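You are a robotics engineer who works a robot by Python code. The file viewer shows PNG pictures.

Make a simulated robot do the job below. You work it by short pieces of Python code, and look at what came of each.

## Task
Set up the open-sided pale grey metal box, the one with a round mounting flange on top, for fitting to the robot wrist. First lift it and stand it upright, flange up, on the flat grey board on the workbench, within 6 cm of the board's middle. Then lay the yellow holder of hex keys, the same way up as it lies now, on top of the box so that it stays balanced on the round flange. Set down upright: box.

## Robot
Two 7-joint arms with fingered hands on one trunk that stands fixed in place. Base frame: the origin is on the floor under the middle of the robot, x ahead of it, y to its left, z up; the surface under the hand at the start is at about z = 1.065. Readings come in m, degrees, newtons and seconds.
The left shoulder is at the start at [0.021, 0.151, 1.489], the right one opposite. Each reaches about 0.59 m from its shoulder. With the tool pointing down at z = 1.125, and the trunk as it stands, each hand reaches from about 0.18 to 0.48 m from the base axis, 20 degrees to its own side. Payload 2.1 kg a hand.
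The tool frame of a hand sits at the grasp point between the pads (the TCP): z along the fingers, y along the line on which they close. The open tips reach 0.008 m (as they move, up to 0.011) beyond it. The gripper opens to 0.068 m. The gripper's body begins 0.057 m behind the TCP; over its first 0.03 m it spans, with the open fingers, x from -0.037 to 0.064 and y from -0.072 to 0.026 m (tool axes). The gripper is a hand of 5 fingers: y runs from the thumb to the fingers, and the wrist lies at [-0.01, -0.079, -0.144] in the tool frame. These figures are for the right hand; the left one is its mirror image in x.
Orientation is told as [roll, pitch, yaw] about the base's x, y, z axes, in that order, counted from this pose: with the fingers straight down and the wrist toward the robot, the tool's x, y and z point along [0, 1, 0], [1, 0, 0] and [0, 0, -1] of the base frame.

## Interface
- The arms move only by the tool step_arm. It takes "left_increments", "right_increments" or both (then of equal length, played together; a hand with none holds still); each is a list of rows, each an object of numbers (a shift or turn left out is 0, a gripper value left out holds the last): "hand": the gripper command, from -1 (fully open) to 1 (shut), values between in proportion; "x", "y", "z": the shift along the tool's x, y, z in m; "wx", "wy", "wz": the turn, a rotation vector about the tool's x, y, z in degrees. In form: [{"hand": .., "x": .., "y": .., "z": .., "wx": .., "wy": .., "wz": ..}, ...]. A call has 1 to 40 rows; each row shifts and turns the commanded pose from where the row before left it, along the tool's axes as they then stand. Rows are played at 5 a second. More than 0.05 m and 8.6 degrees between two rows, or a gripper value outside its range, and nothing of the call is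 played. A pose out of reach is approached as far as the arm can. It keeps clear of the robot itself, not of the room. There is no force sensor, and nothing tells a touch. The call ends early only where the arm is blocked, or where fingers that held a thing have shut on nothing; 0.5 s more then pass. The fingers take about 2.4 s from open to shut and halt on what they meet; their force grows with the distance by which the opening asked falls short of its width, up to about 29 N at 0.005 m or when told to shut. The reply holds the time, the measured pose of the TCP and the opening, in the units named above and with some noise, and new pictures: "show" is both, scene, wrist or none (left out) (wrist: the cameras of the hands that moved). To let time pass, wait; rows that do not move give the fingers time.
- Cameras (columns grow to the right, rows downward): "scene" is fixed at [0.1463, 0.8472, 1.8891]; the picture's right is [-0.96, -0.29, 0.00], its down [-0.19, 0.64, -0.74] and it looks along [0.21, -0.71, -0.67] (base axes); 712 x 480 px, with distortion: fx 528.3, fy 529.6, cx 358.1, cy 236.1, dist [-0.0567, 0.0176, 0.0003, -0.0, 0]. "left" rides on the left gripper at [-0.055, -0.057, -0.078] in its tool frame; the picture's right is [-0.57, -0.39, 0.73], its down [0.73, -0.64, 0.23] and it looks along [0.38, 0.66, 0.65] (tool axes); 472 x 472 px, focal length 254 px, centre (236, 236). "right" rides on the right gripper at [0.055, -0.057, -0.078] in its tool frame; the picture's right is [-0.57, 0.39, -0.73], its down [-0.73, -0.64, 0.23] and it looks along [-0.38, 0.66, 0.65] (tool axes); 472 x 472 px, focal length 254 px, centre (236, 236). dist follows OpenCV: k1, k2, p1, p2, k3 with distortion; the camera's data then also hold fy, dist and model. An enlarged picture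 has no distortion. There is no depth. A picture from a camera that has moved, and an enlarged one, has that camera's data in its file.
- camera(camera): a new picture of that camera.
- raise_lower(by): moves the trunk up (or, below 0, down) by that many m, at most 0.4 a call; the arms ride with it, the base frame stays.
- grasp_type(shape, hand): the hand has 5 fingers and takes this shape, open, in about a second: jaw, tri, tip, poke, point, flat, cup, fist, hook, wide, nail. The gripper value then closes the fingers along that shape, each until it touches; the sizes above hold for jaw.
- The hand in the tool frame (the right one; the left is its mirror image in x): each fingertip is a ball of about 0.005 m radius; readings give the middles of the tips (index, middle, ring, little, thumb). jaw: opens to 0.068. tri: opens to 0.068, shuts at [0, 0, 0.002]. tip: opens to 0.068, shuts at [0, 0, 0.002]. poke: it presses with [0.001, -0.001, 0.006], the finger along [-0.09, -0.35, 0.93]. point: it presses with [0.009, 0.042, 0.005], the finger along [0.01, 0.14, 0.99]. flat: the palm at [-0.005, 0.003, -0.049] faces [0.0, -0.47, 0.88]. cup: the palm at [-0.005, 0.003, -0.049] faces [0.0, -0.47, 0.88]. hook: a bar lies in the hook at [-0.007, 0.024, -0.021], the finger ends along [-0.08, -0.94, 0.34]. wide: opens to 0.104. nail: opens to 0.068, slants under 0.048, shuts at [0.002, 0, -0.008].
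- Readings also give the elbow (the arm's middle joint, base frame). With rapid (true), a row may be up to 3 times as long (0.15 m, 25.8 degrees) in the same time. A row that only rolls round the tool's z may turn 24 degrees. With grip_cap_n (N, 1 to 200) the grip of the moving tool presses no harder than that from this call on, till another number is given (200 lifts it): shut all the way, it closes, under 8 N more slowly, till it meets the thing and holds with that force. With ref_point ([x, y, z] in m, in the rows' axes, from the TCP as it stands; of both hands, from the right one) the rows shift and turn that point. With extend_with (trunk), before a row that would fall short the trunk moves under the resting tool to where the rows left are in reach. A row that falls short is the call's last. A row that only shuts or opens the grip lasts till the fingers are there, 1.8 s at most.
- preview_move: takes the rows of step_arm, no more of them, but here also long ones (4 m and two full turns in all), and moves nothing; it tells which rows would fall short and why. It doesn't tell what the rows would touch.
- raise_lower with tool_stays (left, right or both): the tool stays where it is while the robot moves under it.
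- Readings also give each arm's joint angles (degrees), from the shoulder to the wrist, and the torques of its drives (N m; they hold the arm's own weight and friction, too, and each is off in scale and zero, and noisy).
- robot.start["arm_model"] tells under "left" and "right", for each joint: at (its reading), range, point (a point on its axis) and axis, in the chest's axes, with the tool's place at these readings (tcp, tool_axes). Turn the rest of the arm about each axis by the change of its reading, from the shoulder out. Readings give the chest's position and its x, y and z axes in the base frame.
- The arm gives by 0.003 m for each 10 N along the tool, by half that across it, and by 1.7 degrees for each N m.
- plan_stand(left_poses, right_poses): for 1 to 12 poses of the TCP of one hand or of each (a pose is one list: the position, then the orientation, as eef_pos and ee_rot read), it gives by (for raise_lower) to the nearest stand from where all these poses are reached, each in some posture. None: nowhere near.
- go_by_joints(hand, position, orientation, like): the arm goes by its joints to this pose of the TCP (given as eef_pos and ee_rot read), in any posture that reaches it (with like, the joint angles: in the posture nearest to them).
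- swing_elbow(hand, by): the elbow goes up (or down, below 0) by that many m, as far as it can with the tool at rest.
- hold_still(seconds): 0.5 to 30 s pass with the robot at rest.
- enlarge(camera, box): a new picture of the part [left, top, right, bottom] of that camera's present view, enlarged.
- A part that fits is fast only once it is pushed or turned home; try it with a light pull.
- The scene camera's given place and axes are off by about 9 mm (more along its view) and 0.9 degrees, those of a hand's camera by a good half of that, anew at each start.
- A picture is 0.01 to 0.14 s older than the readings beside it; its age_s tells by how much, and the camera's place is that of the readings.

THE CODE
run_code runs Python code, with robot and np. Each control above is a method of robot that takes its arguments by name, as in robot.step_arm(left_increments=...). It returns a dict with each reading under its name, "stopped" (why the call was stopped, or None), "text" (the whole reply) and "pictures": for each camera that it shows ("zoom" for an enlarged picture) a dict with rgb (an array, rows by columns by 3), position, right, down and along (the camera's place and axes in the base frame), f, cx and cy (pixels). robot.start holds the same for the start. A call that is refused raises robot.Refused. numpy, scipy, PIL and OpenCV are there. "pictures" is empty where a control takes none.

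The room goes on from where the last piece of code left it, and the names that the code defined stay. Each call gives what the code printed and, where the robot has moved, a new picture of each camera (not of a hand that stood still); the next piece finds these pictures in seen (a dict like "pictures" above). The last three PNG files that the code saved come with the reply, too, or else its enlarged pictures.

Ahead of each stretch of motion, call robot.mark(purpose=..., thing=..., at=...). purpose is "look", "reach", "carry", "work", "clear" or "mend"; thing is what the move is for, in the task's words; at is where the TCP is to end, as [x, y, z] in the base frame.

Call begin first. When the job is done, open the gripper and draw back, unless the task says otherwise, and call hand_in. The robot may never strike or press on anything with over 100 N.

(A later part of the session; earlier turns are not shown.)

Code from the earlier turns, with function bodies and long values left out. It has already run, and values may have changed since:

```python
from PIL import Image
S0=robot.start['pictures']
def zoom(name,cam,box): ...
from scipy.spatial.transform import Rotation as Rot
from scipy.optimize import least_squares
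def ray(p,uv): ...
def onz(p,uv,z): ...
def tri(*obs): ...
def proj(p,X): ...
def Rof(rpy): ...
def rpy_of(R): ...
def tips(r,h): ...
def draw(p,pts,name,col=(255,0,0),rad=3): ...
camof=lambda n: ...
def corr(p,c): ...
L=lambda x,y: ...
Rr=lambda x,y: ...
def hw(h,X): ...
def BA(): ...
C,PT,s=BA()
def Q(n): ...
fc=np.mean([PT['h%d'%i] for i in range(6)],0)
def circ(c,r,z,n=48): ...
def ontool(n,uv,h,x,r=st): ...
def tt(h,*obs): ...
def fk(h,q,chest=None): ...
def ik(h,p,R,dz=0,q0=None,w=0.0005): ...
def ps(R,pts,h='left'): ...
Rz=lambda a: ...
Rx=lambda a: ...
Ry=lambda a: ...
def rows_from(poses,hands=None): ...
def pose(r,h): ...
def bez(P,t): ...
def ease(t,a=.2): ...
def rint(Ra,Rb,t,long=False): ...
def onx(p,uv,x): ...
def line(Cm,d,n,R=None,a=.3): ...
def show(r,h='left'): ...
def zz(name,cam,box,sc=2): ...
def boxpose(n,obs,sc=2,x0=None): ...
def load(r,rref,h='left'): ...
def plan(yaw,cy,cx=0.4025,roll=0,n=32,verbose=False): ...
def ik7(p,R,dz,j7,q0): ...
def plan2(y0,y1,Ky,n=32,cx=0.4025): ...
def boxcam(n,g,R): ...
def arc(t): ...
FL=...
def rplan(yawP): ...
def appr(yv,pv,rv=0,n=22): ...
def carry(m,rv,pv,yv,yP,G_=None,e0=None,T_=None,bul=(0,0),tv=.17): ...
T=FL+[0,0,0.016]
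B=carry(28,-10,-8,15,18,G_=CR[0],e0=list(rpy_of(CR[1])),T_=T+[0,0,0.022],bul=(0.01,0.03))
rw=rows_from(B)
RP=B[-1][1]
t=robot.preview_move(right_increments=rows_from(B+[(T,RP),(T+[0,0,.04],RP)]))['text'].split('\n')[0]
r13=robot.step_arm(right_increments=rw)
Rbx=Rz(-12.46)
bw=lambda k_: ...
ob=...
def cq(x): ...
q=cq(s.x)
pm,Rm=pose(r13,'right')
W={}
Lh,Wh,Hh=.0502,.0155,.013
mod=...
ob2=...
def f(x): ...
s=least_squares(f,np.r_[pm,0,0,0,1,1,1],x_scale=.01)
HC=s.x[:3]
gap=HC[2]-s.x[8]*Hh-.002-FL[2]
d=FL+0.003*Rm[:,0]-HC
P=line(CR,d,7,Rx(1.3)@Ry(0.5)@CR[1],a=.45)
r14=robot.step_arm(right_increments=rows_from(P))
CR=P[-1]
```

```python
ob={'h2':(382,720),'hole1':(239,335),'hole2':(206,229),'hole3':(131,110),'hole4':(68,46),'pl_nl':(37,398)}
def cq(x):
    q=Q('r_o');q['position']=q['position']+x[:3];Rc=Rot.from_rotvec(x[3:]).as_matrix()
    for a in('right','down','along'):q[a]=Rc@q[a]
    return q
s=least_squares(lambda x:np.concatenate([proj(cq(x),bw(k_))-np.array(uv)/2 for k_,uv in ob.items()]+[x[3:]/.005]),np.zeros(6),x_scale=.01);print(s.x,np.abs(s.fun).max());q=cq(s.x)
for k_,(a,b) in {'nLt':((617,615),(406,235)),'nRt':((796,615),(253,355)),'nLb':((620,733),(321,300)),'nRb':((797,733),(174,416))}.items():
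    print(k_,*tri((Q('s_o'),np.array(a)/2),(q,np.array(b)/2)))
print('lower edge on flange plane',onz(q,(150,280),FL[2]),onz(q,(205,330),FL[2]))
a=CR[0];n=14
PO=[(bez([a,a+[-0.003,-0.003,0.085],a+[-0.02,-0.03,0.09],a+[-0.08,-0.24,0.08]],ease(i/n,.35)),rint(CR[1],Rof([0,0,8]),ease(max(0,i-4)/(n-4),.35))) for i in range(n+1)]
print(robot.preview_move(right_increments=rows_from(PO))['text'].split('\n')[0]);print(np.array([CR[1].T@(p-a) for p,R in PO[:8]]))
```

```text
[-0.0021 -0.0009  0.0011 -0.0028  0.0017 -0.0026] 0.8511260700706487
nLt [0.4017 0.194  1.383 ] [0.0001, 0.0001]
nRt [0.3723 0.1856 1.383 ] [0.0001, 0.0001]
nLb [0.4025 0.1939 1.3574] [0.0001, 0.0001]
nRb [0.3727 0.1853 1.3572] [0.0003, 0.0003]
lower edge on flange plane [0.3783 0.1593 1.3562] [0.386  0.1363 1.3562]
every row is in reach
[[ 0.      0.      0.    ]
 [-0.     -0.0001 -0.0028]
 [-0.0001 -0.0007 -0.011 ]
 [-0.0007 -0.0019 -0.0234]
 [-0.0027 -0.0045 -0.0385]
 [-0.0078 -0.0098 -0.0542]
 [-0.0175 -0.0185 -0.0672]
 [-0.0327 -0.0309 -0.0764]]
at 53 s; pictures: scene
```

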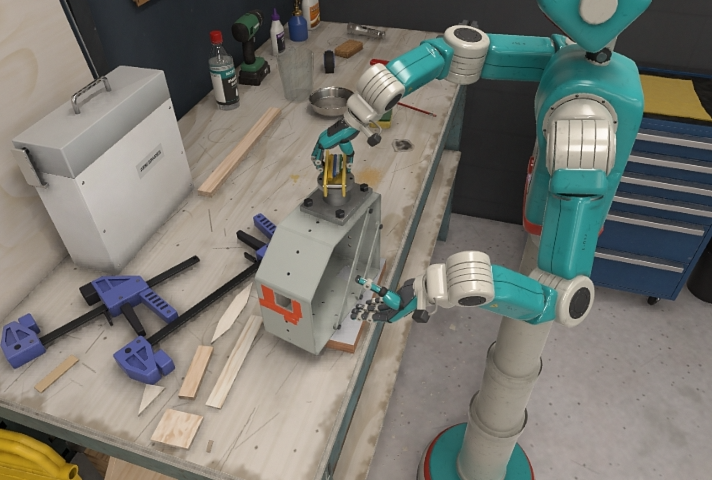

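```python
robot.mark(purpose='clear',thing='yellow holder of hex keys',at=[float(v) for v in PO[-1][0]])
r15=robot.step_arm(right_increments=[{'hand':-0.7}]+rows_from(PO,[-0.7]*3+[-1]*(n-3)));show(r15,'right')
zz('s_p','scene',[285,120,385,220]);zz('s_q','scene',[210,140,450,380])
im=np.abs(robot.camera(camera='scene')['pictures']['scene']['rgb'].astype(int)-S0['scene']['rgb'].astype(int)).clip(0,85)*3
Image.fromarray(im.astype('uint8')).save('diff.png')
```

```text
stopped None t 57.9
eef_pos [0.3236, -0.0991, 1.4534]
ee_rot [0.3, -0.1, 8.1]
finger_gap 0.0655
fingertips [[0.0035, 0.038, 0.0011], [-0.007, 0.0388, 0.0023], [-0.0184, 0.0382, -0.0003], [-0.0282, 0.0378, -0.0126], [-0.0002, -0.0392, 0.0006]]
joint angles [112.1, 50.9, -85.2, 122.1, -99.9, 84.3, -115.5]
joint torques [4.08, -0.88, 1.71, -0.4, -0.18, -0.03, -0.03]
elbow [0.1648, -0.3044, 1.5493]
chest [0.0041, 0.0005, 1.488]
at 58 s; pictures: scene, right, s_p.png, s_q.png, diff.png
```

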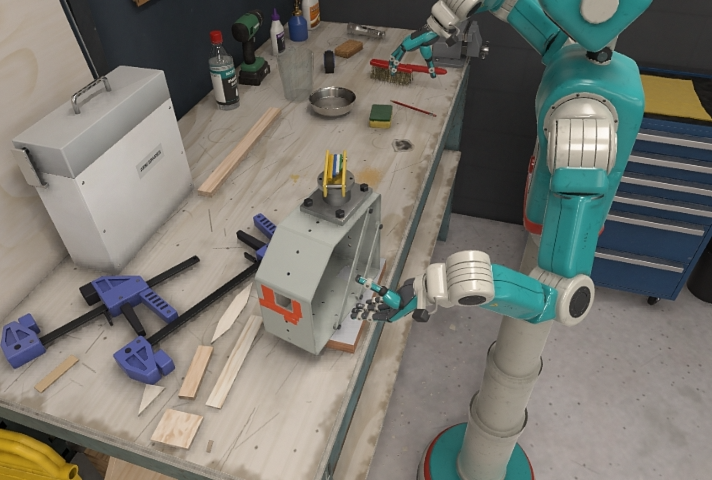

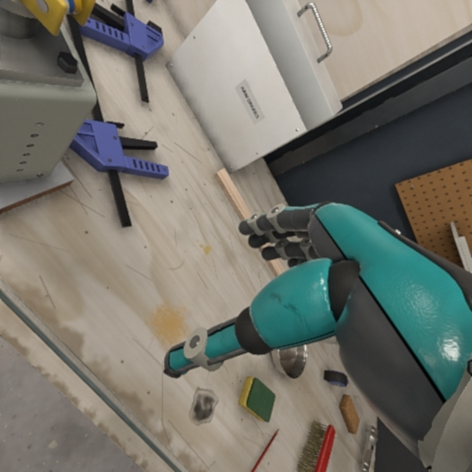

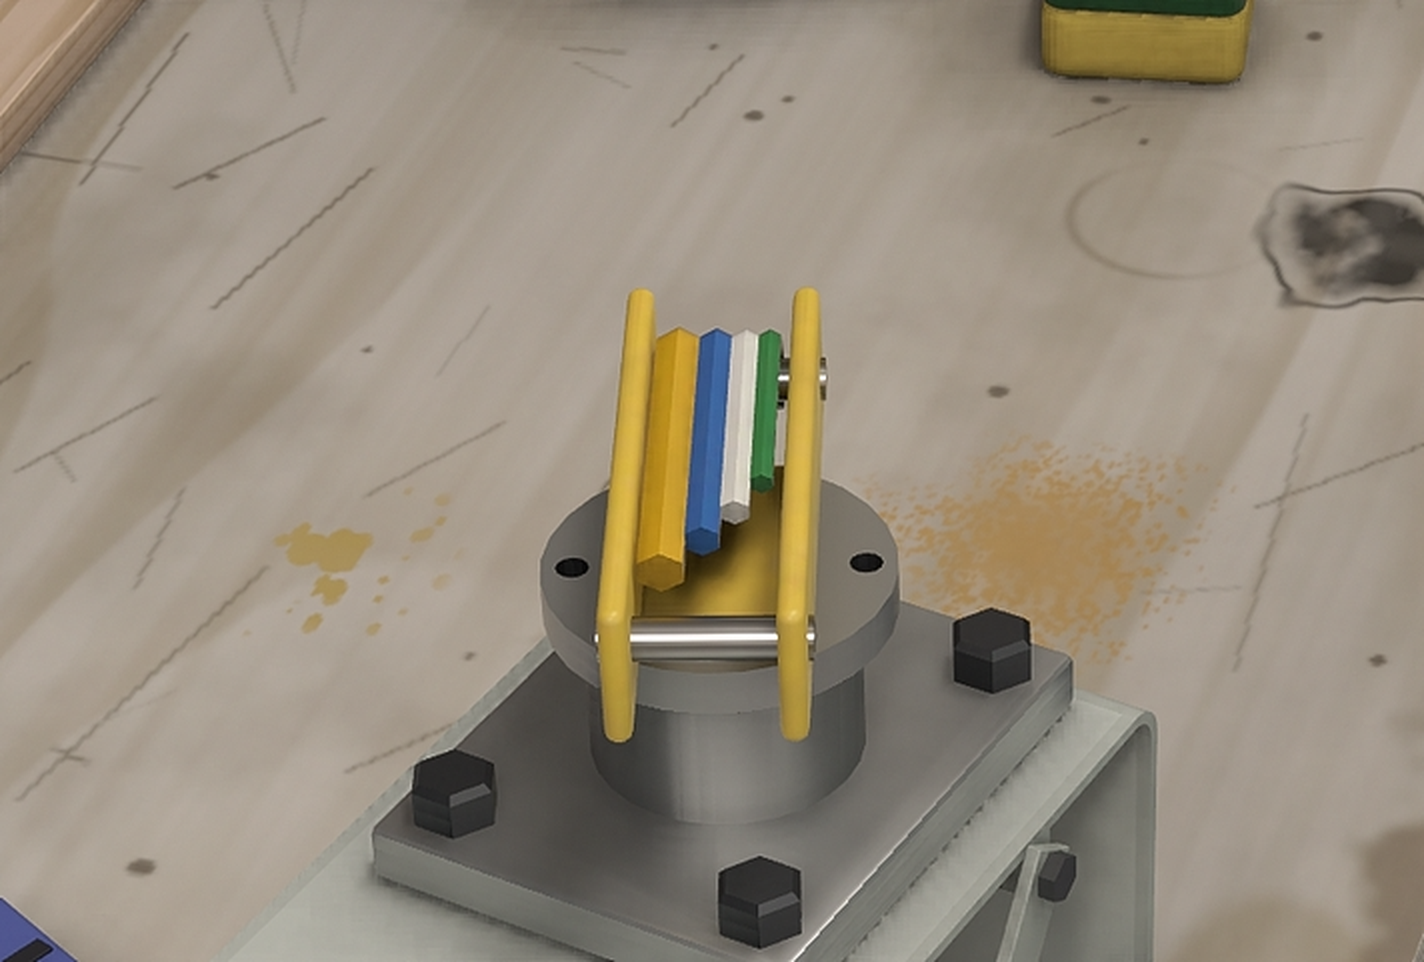

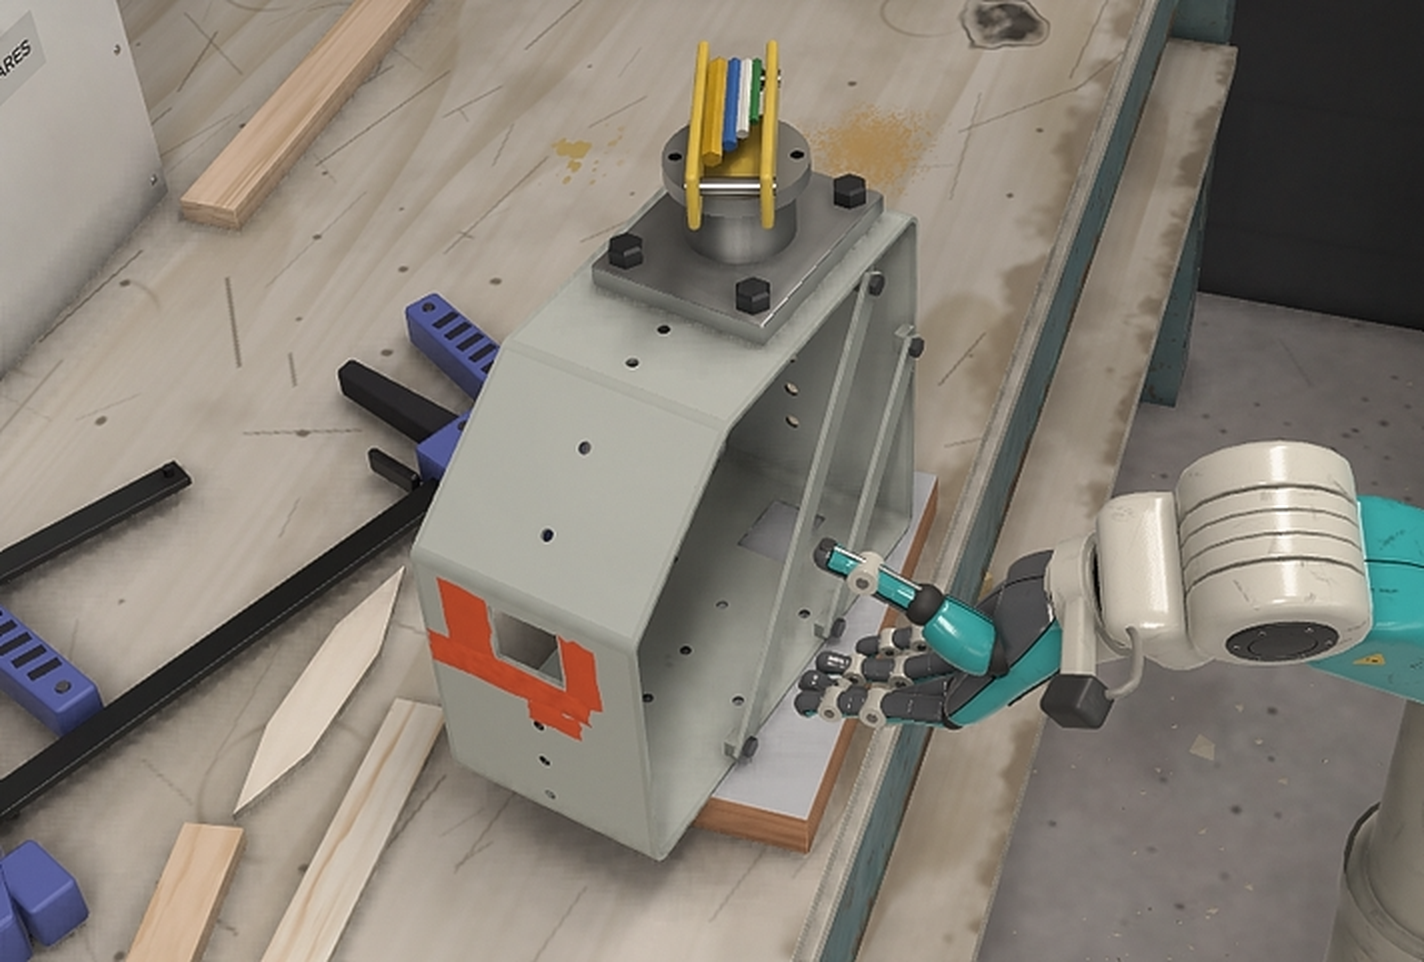

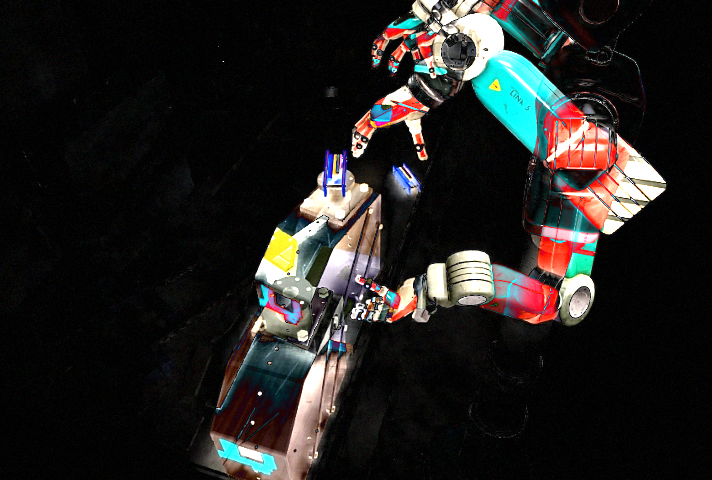

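Request:
hand_in()

```text
Handed in.
```

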